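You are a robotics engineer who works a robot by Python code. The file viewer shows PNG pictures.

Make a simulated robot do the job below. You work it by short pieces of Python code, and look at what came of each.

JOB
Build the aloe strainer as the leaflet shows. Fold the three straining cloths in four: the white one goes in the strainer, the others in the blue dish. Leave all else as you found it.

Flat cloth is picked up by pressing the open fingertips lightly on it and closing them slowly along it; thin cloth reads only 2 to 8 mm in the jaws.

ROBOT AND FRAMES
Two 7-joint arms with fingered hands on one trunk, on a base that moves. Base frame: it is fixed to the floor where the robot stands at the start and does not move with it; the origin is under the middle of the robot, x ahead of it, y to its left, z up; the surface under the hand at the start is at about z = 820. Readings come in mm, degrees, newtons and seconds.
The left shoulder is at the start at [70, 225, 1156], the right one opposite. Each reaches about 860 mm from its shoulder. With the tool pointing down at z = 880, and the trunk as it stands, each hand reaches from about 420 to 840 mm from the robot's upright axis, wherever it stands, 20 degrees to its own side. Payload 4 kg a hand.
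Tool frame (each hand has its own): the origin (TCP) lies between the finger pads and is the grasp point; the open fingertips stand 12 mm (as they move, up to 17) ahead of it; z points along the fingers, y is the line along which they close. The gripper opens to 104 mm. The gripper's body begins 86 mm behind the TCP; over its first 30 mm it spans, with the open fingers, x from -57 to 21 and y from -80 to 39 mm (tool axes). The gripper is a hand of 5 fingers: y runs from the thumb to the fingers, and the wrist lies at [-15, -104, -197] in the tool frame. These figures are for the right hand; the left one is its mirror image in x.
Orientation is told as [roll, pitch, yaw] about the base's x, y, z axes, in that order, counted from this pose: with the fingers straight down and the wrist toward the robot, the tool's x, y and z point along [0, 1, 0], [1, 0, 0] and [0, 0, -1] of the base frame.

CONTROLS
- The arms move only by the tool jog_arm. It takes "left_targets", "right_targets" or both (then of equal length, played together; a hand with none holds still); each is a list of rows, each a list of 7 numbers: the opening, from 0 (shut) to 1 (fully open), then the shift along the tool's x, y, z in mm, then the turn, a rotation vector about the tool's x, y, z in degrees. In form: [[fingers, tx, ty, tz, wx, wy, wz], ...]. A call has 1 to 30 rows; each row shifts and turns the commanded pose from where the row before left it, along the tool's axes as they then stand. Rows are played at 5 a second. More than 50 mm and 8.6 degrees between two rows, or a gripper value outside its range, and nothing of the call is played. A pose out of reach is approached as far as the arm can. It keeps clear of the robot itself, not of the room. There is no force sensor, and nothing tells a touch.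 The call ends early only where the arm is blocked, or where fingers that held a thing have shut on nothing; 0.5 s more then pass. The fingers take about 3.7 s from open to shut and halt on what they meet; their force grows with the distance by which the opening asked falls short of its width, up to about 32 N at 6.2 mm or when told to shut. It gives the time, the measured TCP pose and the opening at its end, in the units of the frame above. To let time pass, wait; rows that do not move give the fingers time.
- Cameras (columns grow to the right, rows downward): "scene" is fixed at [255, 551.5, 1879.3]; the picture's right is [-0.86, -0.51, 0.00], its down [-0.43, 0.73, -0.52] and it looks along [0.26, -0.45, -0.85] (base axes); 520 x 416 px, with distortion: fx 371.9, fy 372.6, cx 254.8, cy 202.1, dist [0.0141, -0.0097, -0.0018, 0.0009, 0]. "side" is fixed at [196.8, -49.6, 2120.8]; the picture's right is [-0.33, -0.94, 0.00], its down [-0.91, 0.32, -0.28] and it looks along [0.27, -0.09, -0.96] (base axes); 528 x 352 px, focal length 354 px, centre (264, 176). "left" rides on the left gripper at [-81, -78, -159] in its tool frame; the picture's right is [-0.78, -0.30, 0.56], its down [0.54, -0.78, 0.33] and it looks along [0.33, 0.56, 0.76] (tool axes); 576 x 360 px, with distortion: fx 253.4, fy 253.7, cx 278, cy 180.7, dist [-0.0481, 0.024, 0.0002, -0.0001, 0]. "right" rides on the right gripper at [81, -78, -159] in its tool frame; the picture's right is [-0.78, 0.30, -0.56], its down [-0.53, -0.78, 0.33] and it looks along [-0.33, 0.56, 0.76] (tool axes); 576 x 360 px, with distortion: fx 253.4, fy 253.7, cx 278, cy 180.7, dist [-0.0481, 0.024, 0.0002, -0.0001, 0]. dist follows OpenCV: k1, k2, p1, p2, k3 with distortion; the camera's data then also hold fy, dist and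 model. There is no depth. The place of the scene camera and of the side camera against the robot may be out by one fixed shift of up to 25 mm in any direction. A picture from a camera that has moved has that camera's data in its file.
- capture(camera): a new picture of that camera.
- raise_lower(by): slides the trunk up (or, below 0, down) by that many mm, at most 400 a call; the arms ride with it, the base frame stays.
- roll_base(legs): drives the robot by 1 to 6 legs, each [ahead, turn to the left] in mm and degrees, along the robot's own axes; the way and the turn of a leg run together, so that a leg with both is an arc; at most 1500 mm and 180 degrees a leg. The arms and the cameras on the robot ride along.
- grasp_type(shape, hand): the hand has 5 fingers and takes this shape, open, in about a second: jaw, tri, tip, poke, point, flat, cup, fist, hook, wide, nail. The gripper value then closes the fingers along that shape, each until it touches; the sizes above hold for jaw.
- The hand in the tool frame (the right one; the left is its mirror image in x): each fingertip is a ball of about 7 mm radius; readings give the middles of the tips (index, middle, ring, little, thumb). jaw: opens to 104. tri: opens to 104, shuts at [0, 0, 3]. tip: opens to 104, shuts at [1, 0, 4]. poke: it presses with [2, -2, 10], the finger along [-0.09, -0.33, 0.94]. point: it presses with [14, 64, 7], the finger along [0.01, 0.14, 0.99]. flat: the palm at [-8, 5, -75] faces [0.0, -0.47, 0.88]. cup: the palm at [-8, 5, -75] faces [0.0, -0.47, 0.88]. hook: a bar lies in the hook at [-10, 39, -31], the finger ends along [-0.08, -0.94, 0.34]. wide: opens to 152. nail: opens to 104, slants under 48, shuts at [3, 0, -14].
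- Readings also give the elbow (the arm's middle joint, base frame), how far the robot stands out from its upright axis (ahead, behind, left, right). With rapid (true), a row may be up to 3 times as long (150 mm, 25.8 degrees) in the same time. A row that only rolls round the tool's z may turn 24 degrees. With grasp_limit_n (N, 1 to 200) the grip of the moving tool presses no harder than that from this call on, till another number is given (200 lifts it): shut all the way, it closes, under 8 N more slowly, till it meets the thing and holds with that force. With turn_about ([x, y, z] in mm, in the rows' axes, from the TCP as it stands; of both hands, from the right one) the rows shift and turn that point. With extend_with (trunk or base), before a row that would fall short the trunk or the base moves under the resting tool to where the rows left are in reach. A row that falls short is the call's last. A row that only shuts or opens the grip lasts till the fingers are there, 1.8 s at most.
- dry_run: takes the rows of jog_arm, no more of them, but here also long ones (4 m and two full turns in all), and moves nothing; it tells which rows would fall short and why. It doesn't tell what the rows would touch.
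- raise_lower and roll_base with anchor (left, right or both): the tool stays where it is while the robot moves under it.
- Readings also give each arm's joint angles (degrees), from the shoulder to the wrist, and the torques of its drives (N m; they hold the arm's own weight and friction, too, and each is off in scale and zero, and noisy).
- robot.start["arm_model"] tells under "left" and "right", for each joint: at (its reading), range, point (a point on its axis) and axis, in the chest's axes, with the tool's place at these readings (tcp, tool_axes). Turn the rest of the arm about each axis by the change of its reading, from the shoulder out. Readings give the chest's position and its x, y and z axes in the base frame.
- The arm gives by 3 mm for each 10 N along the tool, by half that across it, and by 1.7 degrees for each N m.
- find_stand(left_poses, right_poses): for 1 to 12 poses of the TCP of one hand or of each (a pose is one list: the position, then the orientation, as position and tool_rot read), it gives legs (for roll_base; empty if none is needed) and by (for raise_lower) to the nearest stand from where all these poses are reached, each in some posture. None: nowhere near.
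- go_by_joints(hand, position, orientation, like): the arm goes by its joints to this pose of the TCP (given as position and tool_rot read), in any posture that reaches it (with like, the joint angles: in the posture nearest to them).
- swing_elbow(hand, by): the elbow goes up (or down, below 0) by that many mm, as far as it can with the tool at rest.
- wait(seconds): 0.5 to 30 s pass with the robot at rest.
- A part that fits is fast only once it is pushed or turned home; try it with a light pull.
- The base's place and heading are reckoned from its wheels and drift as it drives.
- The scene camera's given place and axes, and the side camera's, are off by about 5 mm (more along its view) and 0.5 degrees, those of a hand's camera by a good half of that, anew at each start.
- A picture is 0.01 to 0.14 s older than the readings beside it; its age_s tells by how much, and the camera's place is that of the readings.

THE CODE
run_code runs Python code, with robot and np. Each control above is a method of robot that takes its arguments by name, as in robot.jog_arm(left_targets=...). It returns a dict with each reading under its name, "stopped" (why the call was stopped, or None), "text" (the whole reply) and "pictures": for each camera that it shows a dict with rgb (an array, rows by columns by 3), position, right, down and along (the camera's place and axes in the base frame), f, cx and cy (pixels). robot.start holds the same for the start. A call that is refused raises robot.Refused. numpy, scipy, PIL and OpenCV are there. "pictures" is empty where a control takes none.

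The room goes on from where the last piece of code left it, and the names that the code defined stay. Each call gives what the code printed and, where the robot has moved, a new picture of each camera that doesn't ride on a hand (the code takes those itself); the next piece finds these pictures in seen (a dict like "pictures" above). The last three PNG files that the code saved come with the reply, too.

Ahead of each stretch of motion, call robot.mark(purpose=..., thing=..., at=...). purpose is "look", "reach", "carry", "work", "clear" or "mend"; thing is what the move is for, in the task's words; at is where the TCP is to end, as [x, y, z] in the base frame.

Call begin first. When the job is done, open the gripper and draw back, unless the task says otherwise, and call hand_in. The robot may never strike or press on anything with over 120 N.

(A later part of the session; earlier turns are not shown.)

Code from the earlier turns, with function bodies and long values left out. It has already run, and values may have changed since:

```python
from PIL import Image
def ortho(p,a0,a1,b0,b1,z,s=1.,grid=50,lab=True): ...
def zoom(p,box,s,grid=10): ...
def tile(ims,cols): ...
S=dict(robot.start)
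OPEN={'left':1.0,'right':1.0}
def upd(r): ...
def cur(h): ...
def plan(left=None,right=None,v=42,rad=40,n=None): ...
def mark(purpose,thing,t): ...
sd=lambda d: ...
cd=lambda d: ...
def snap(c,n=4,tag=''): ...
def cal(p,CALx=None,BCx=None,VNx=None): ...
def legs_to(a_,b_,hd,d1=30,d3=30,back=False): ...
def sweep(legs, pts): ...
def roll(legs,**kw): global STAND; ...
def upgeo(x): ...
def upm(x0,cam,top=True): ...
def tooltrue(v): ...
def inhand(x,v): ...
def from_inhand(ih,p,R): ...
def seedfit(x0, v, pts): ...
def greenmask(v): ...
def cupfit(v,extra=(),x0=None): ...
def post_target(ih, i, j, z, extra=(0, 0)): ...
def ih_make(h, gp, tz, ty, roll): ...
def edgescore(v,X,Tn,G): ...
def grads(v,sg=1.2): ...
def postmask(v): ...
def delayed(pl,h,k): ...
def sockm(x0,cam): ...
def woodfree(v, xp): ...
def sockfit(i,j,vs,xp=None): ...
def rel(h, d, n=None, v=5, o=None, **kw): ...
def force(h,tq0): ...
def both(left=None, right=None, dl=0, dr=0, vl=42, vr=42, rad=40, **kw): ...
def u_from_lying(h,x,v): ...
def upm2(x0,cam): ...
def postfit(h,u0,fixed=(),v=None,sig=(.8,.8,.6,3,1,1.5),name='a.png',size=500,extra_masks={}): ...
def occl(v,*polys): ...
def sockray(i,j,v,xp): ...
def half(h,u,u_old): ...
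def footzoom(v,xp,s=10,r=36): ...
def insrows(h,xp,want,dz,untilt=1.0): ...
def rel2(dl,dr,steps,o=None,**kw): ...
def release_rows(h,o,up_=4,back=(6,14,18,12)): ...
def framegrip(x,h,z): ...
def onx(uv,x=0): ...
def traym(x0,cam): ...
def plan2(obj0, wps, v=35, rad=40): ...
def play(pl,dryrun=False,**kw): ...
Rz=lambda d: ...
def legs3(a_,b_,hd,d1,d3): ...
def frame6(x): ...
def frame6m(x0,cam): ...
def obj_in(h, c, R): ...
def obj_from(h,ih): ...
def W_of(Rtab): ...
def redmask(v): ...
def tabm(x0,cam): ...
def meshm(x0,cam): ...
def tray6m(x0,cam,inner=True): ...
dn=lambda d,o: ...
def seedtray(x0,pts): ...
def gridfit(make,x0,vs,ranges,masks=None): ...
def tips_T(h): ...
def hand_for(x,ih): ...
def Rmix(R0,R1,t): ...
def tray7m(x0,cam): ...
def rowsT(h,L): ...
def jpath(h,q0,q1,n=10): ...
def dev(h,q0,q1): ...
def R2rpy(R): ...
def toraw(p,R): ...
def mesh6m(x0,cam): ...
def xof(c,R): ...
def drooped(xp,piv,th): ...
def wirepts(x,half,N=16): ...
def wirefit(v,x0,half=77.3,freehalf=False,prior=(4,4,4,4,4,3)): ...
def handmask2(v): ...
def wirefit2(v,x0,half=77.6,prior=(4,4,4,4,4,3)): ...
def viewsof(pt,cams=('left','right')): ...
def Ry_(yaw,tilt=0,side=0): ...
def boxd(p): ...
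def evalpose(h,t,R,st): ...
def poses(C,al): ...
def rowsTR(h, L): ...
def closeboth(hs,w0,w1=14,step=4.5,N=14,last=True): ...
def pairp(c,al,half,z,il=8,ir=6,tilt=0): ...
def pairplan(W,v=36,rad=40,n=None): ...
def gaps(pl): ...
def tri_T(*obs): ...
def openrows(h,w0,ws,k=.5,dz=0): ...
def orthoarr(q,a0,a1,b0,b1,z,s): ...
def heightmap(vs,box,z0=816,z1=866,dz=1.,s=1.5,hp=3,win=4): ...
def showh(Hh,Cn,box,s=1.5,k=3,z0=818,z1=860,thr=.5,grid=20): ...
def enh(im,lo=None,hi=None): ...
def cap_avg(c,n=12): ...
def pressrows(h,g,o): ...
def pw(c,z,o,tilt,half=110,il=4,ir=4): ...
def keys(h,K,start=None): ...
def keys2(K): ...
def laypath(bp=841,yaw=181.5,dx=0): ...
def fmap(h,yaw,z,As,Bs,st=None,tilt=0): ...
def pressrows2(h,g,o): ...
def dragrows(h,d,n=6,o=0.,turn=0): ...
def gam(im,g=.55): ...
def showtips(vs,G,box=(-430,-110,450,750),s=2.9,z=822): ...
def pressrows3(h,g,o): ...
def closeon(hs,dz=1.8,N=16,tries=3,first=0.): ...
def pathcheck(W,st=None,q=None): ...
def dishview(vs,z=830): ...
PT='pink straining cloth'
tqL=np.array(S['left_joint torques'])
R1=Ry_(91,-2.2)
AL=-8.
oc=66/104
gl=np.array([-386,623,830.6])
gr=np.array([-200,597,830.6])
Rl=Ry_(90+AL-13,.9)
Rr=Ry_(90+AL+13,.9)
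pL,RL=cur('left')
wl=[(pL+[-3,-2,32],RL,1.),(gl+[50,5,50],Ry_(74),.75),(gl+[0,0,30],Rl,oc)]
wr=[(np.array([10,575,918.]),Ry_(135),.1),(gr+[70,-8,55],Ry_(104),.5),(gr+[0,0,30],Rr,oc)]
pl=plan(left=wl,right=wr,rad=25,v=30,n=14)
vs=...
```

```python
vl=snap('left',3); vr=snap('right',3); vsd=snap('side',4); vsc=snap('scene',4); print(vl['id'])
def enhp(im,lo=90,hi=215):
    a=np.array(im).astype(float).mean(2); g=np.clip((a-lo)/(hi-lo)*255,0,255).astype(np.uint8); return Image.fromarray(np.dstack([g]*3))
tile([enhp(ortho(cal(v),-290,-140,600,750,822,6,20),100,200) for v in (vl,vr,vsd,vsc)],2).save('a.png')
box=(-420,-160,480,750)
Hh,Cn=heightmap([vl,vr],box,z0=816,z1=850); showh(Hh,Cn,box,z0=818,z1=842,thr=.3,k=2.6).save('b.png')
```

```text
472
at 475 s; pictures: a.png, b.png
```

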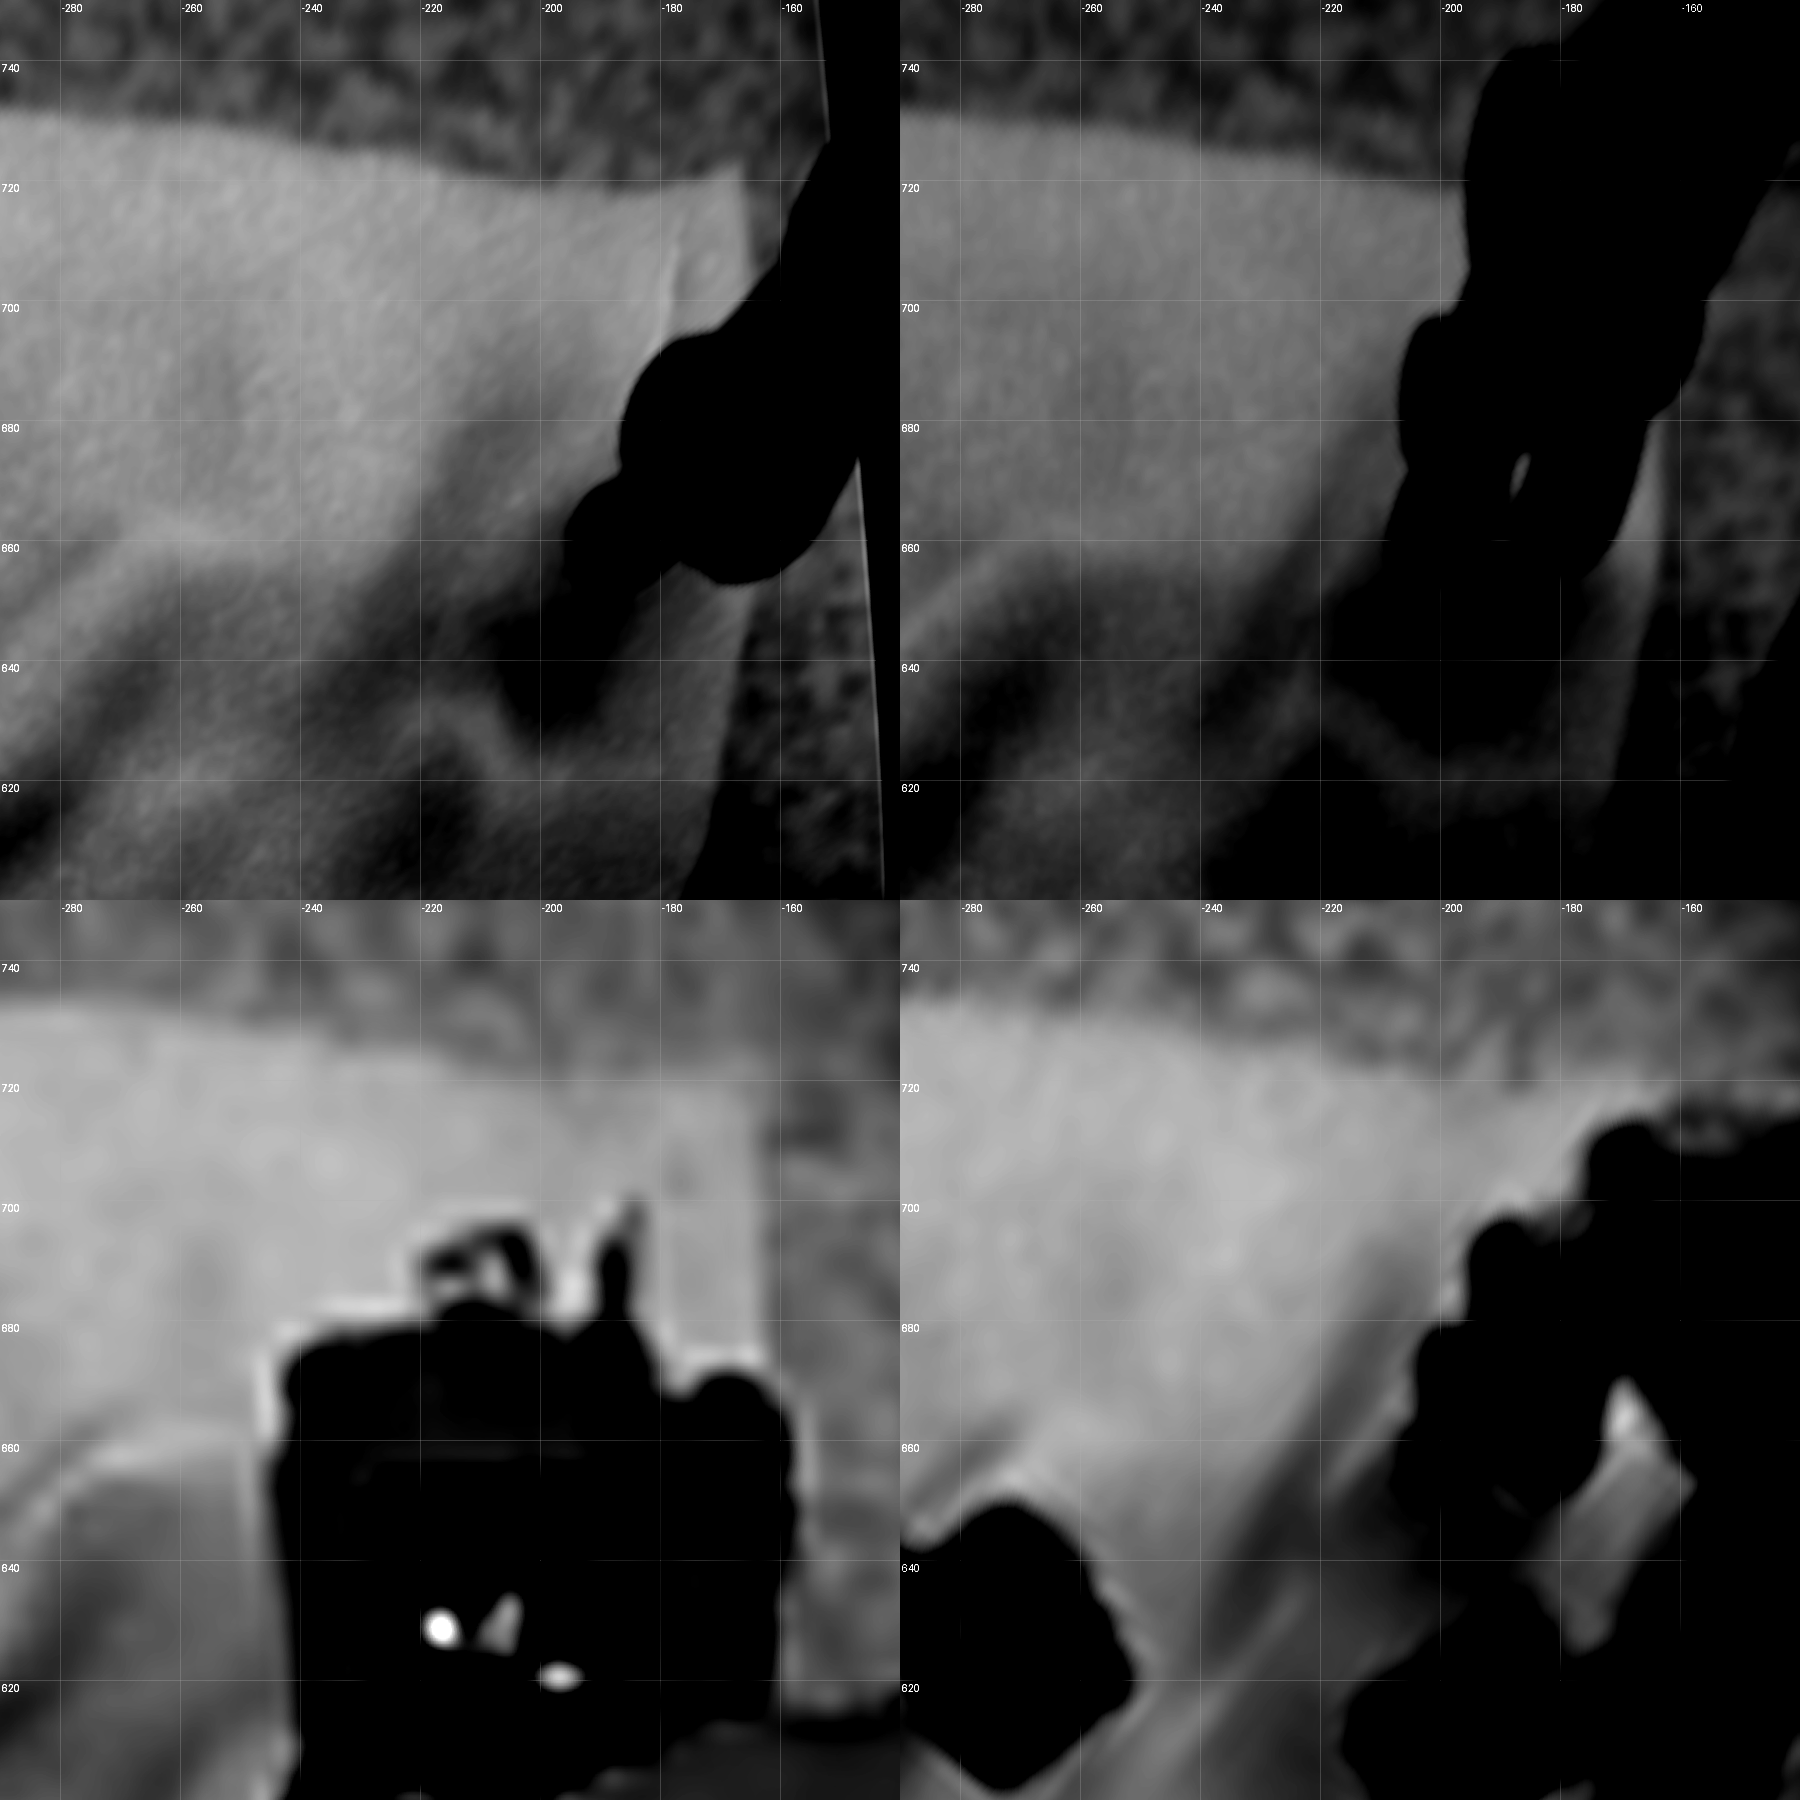

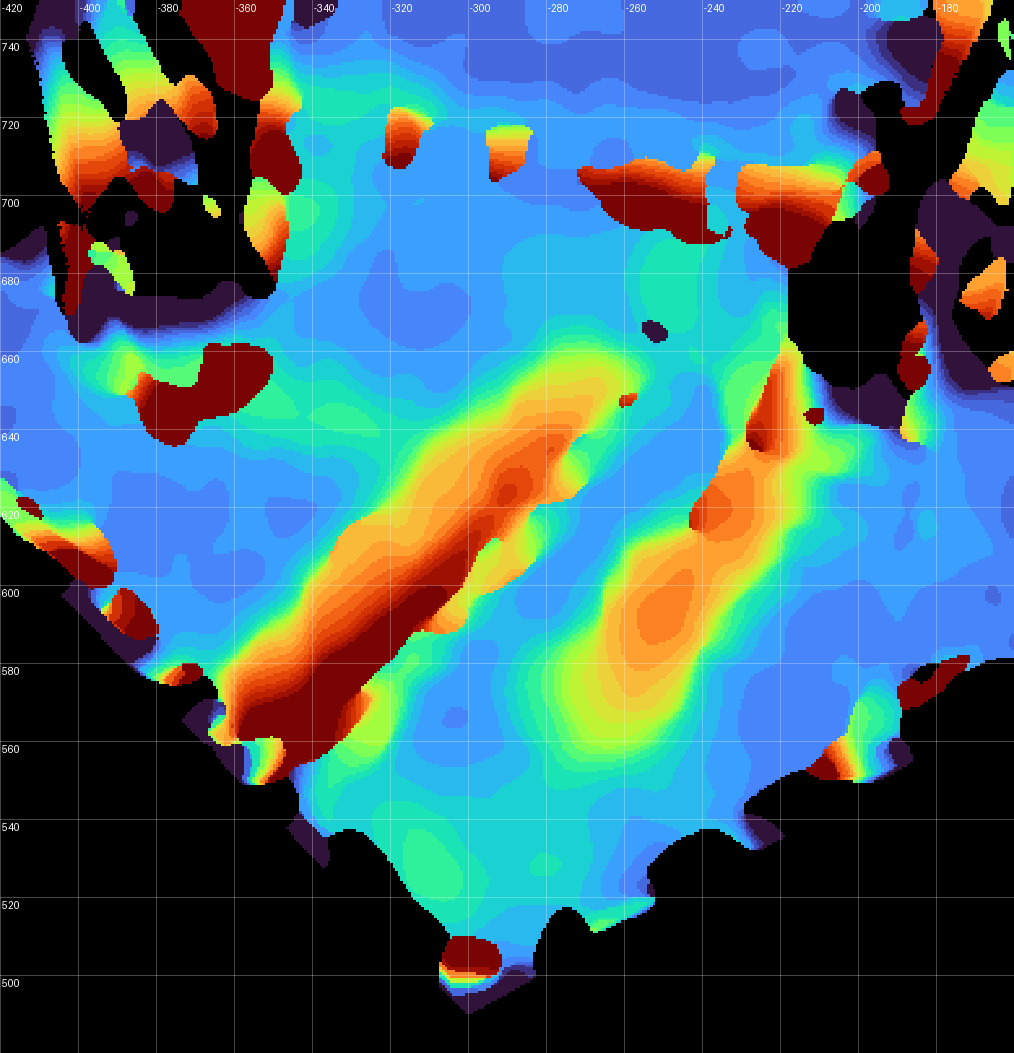

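```python
gl=np.array([-387,624,830.6]); gr=np.array([-201,596,830.6]); Rl=Ry_(65,.9); Rr=Ry_(89,.9)
pl=plan(left=[(gl+[0,0,10],Rl,oc)],right=[(gr+[0,0,10],Rr,oc)],n=3); gaps(pl)
if play(pl,True):
    play(pl,grasp_limit_n=14)
    tqL=np.array(S['left_joint torques']); tqR=np.array(S['right_joint torques'])
    upd(robot.jog_arm(left_targets=pressrows('left',gl,oc),right_targets=pressrows('right',gr,oc)))
    print(cur('left')[0],cur('right')[0],force('left',tqL),force('right',tqR),S['t'])
    mark('work',PT,gr)
    rows=[[float(w/104),0,0,0,0,0,0] for w in np.arange(60,29,-6.)]
    r=upd(robot.jog_arm(left_targets=rows,right_targets=rows)); OPEN['left']=OPEN['right']=30/104
    print(r['stopped'],S['t'])
    for h in('left','right'): print(h,S[h+'_width'],[S[h+'_fingertips'][k] for k in(0,1,4)],cur(h)[0])
    vs=[snap(c,1) for c in('left','right')]; print([v['id'] for v in vs])
    tile([gam(zoom(vs[0],(200,110,400,290),4.7,0),.8),gam(zoom(vs[1],(180,110,380,290),4.7,0),.8)],2).save('a.png')
```

```text
spacing [188, 188, 188, 188] cam min 64
3 every row is in reach
left track: max err 0.0 min margin 39 q end [ 44  57 -72 103  54 -38  11] elbow end [-589.  272. 1126.] min elbow z 1126
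right track: max err 0.0 min margin 15 q end [  50   10  -92  101   13 -100  104] elbow end [ 114.  560. 1050.] min elbow z 1049
left at [-386.4  623.5  841.2] off [ 0.6 -0.5  0.6] ang 0.5 w 67.7 q [46, 57, -75, 103, 55, -36, 11] elb [-589.0, 275.0, 1132.0]
right at [-200.7  596.8  839.7] off [ 0.3  0.8 -0.9] ang 0.1 w 64.8 q [46, 10, -88, 101, 9, -101, 100] elb [122.0, 540.0, 1036.0]
[-387.   624.6  832.8] [-201.2  595.8  832.2] [-1.5 -2.2  6.4] [-1.8  0.7  0.9] 476.8
None 479.7
left 19.4 [[-8.1, 14.3, 2.9], [9.4, 14.5, 2.9], [-0.7, -11.5, 0.8]] [-387.   624.5  831.6]
right 21.2 [[8.1, 16.7, 3.3], [-8.3, 14.4, 2.4], [0.3, -10.9, 1.3]] [-200.8  595.8  831.2]
[476, 477]
at 480 s; pictures: scene, side, a.png
```

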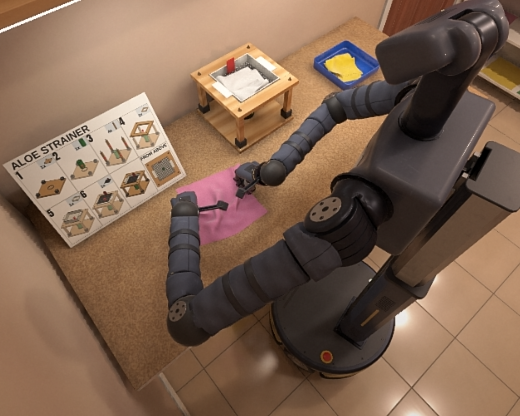

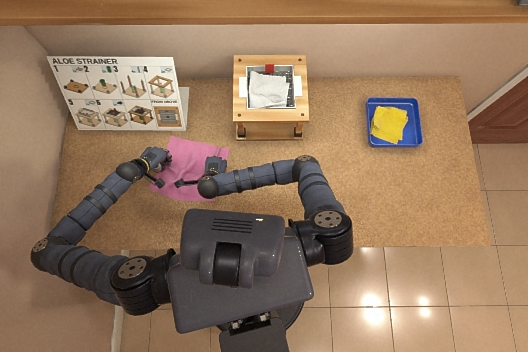

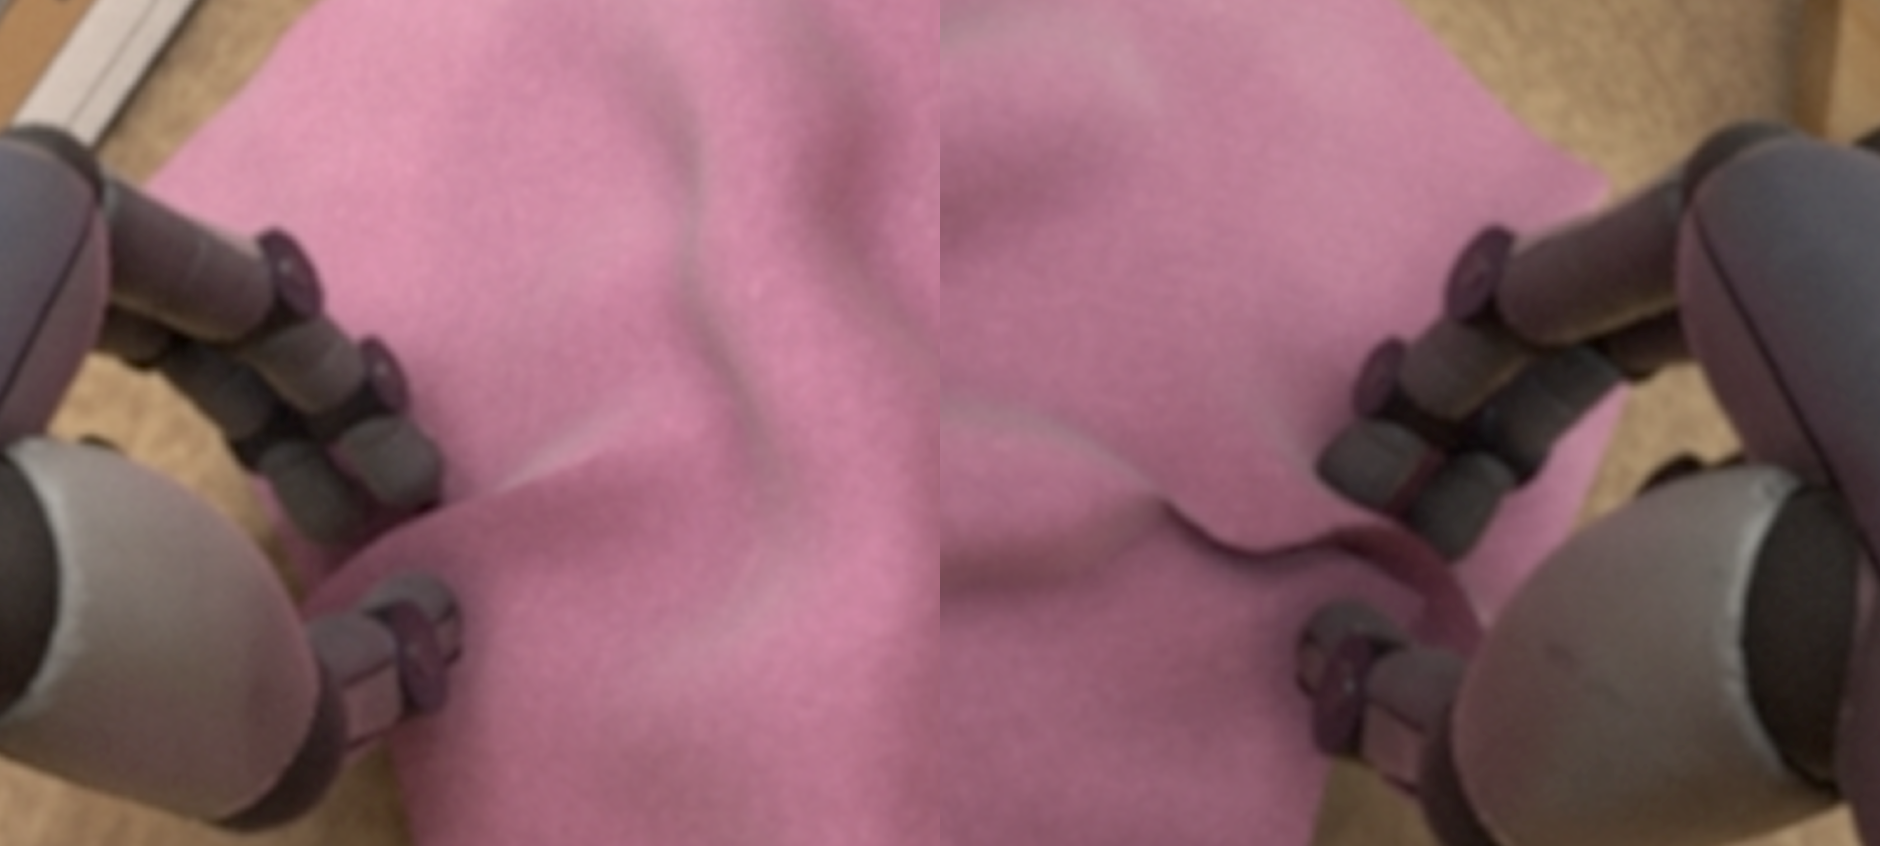

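```python
r=upd(robot.jog_arm(left_targets=[[0,0,0,0,0,0,0]],right_targets=[[0,0,0,0,0,0,0]],grasp_limit_n=14)); OPEN['left']=OPEN['right']=0
for h in('left','right'): print(h,S[h+'_width'],[S[h+'_fingertips'][k] for k in(0,1,4)])
vs0=[snap(c,1) for c in('left','right','side')]
tile([ortho(cal(v),-470,-120,470,770,822,2.65,20) for v in vs0],2).save('b.png')
c0=(cur('left')[0]+cur('right')[0])/2
AL=3.; fv=np.array([-sd(AL),cd(AL),0]); C0=np.array([-278,680,0.])
W=[(c0[:2]+[0,2],-8.5,97,860,16,8),(c0[:2]+[6,25],-3,101,935,14,7),(C0[:2],AL,104,970,12,6)]
pl=pairplan(W,v=24,rad=35); gaps(pl)
if not r['stopped'] and max(S['left_width'],S['right_width'])<17 and play(pl,True):
    mark('work',PT,pl['right'][1][-1][0])
    r=play(pl)
    for h in('left','right'): print(h,S[h+'_width'],[S[h+'_fingertips'][k] for k in(0,1,4)])
    vs=[snap(c,1) for c in('left','right','side','scene')]; print([v['id'] for v in vs])
    tile([zoom(vs[0],(200,0,576,330),2.4,0),zoom(vs[1],(0,0,376,330),2.4,0),zoom(vs[2],(130,110,270,220),6.4,0),zoom(vs[3],(170,110,310,230),6.4,0)],2).save('a.png')
```

```text
left 9.4 [[-8.1, 8.6, 2.6], [9.0, 7.5, 2.4], [-1.8, -3.4, -0.6]]
right 12.2 [[8.5, 10.0, 2.9], [-9.1, 9.7, 1.9], [0.9, -4.0, 0.5]]
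spacing [188, 190, 193, 196, 198, 200, 203, 205, 206, 207, 208] cam min 66
10 every row is in reach
left track: max err 0.0 min margin 33 q end [ 55  52 -63 109  52 -63  32] elbow end [-584.  315. 1147.] min elbow z 1129
right track: max err 0.0 min margin 13 q end [ 81  21 -98 108  42 -86  98] elbow end [ 161.  634. 1213.] min elbow z 1040
left at [-381.2  674.4  969.1] off [ 0.6 -0.2 -0.9] ang 0.2 w 3.2 q [58, 53, -66, 109, 52, -61, 33] elb [-584.0, 315.0, 1156.0]
right at [-173.8  685.6  969.4] off [ 0.4  0.1 -0.6] ang 0.3 w 6.5 q [60, 20, -75, 108, 27, -98, 81] elb [167.0, 593.0, 1111.0]
left 3.2 [[-8.1, 8.0, 3.6], [9.0, 5.7, 3.3], [-1.4, -4.1, 1.1]]
right 6.5 [[7.6, 10.5, 4.4], [-9.6, 9.1, 3.9], [1.1, -5.4, 0.9]]
[481, 482, 483, 484]
at 484 s; pictures: scene, side, b.png, a.png
```

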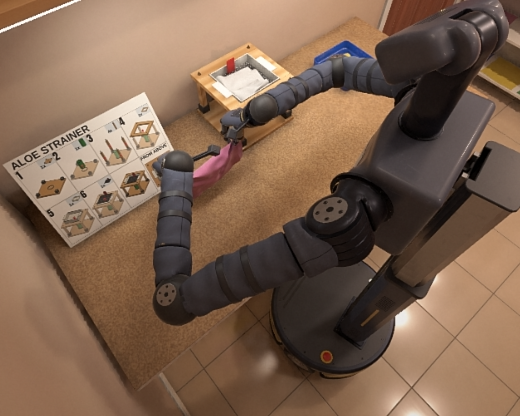

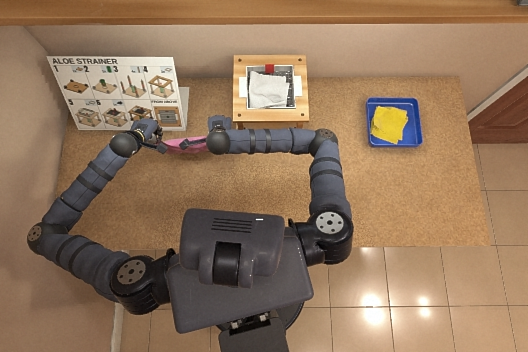

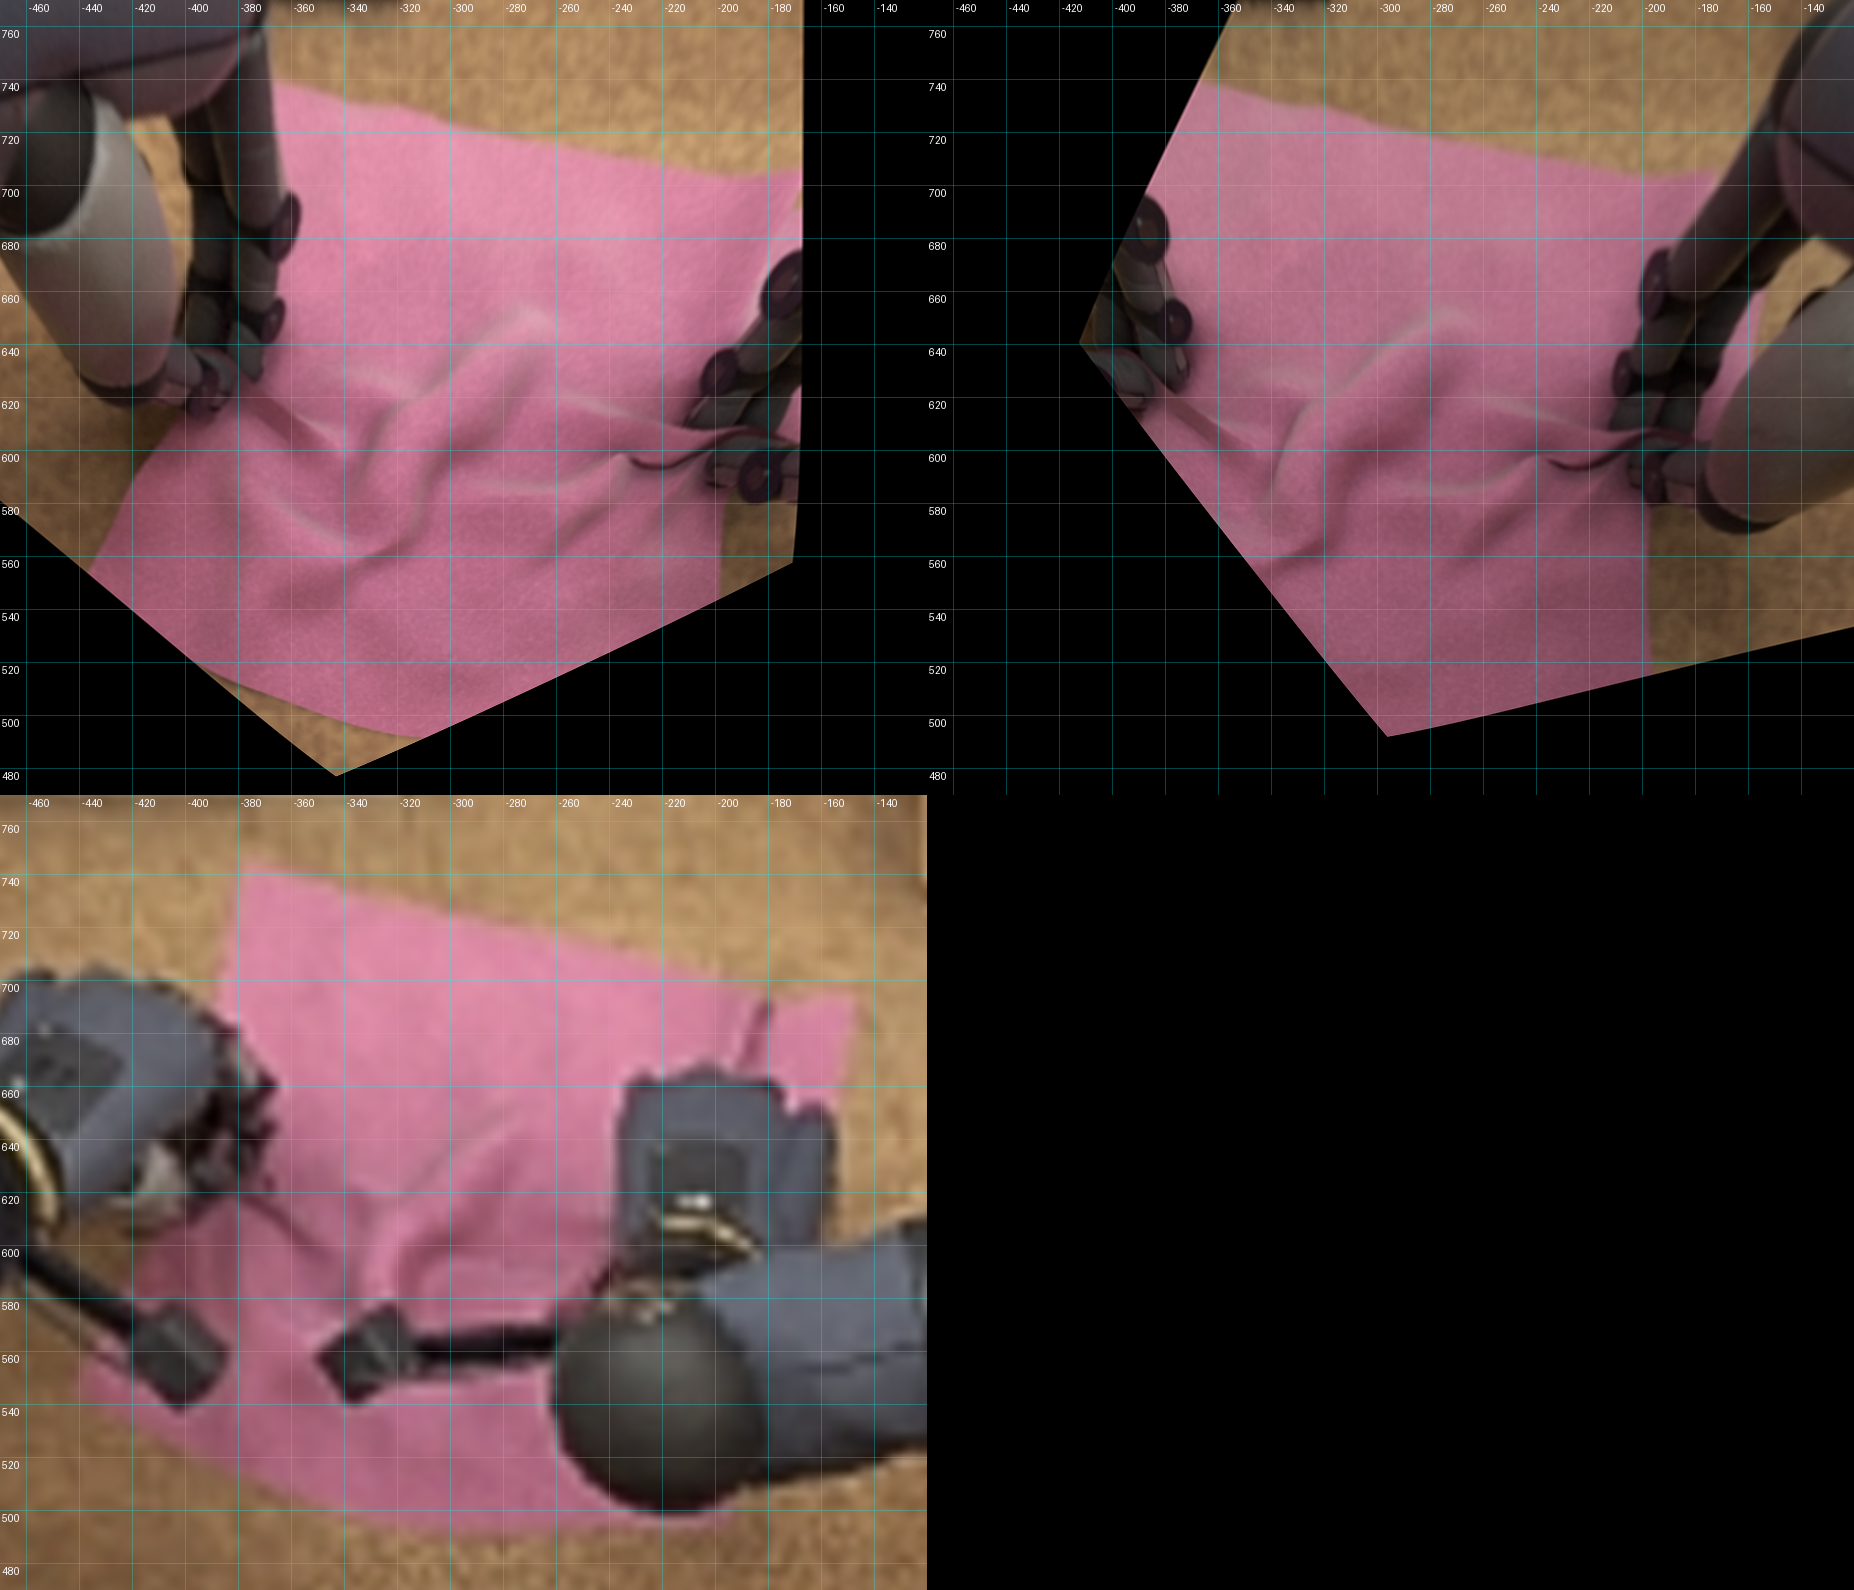

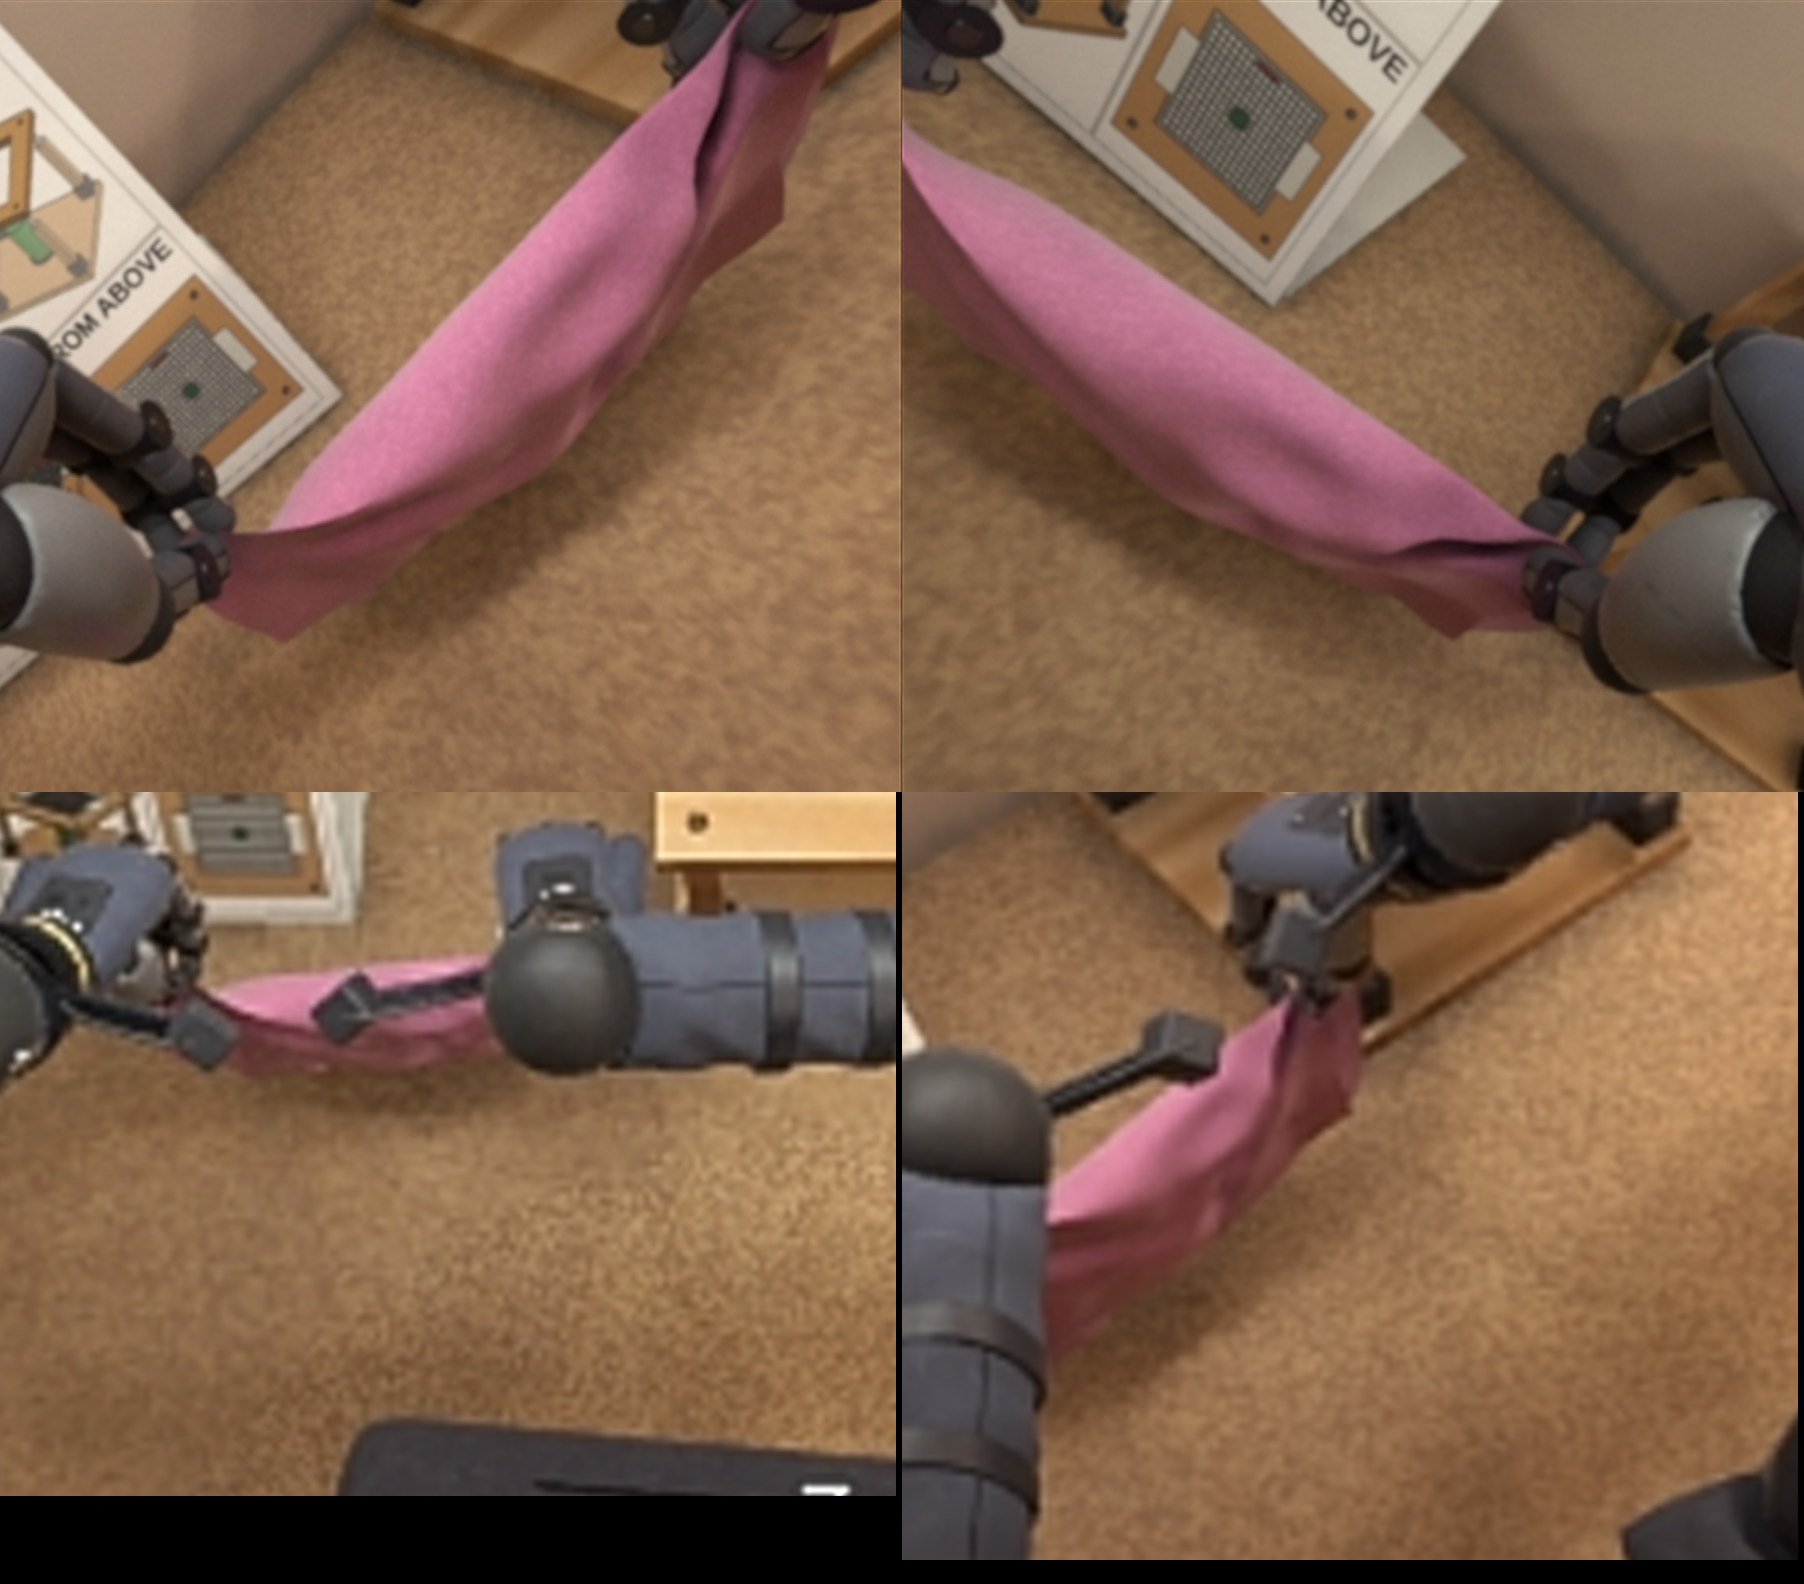

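```python
print(tri_T((481,(526,91.7)),(482,(230.4,265.4))))
W=[(C0-14*fv,AL,107,944,10,5,0),(C0-68*fv,AL,108,918,8,5,8),(C0-125*fv,AL,108,880,6,5,20),(C0-166*fv,AL,108,850,6,5,28)]
pl=pairplan(W,v=20,rad=30); gaps(pl)
if play(pl,True):
    mark('work',PT,pl['right'][1][-1][0])
    r=play(pl)
    for h in('left','right'): print(h,S[h+'_width'],[S[h+'_fingertips'][k] for k in(0,1,4)])
    vs=[snap(c,1) for c in('left','right','side','scene')]; print([v['id'] for v in vs])
    tile([ortho(cal(v),-450,-90,440,700,824,2.6,20) for v in vs],2).save('a.png')
    tile([zoom(vs[0],(200,0,576,330),2.4,0),zoom(vs[1],(0,0,376,330),2.4,0)],2).save('b.png')
```

```text
(array([-153.6,  679.4,  862. ]), array([0.7, 0.7]))
spacing [208, 210, 213, 214, 215, 216, 216, 216, 216, 216, 216, 216, 216, 216] cam min 72
13 every row is in reach
left track: max err 0.0 min margin 16 q end [ -8  67 -49 125 -48 -37  99] elbow end [-584.  119. 1120.] min elbow z 1120
right track: max err 0.0 min margin 4 q end [  3  13 -75 112 -58 -88  77] elbow end [188. 341. 938.] min elbow z 938
left at [-376.2  508.4  850.3] off [ 1.  -0.1  0.3] ang 0.5 w 2.9 q [1, 69, -60, 125, -49, -40, 103] elb [-593.0, 137.0, 1132.0]
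right at [-161.8  519.7  849.9] off [-0.4 -0.2 -0.1] ang 0.4 w 6.5 q [36, 12, -107, 112, -32, -113, 102] elb [147.0, 494.0, 995.0]
left 2.9 [[-8.2, 7.0, 4.4], [10.6, 5.4, 1.9], [-1.4, -4.1, 1.1]]
right 6.5 [[7.6, 10.5, 4.4], [-9.5, 8.1, 3.4], [1.1, -5.4, 0.9]]
[485, 486, 487, 488]
at 488 s; pictures: scene, side, a.png, b.png
```

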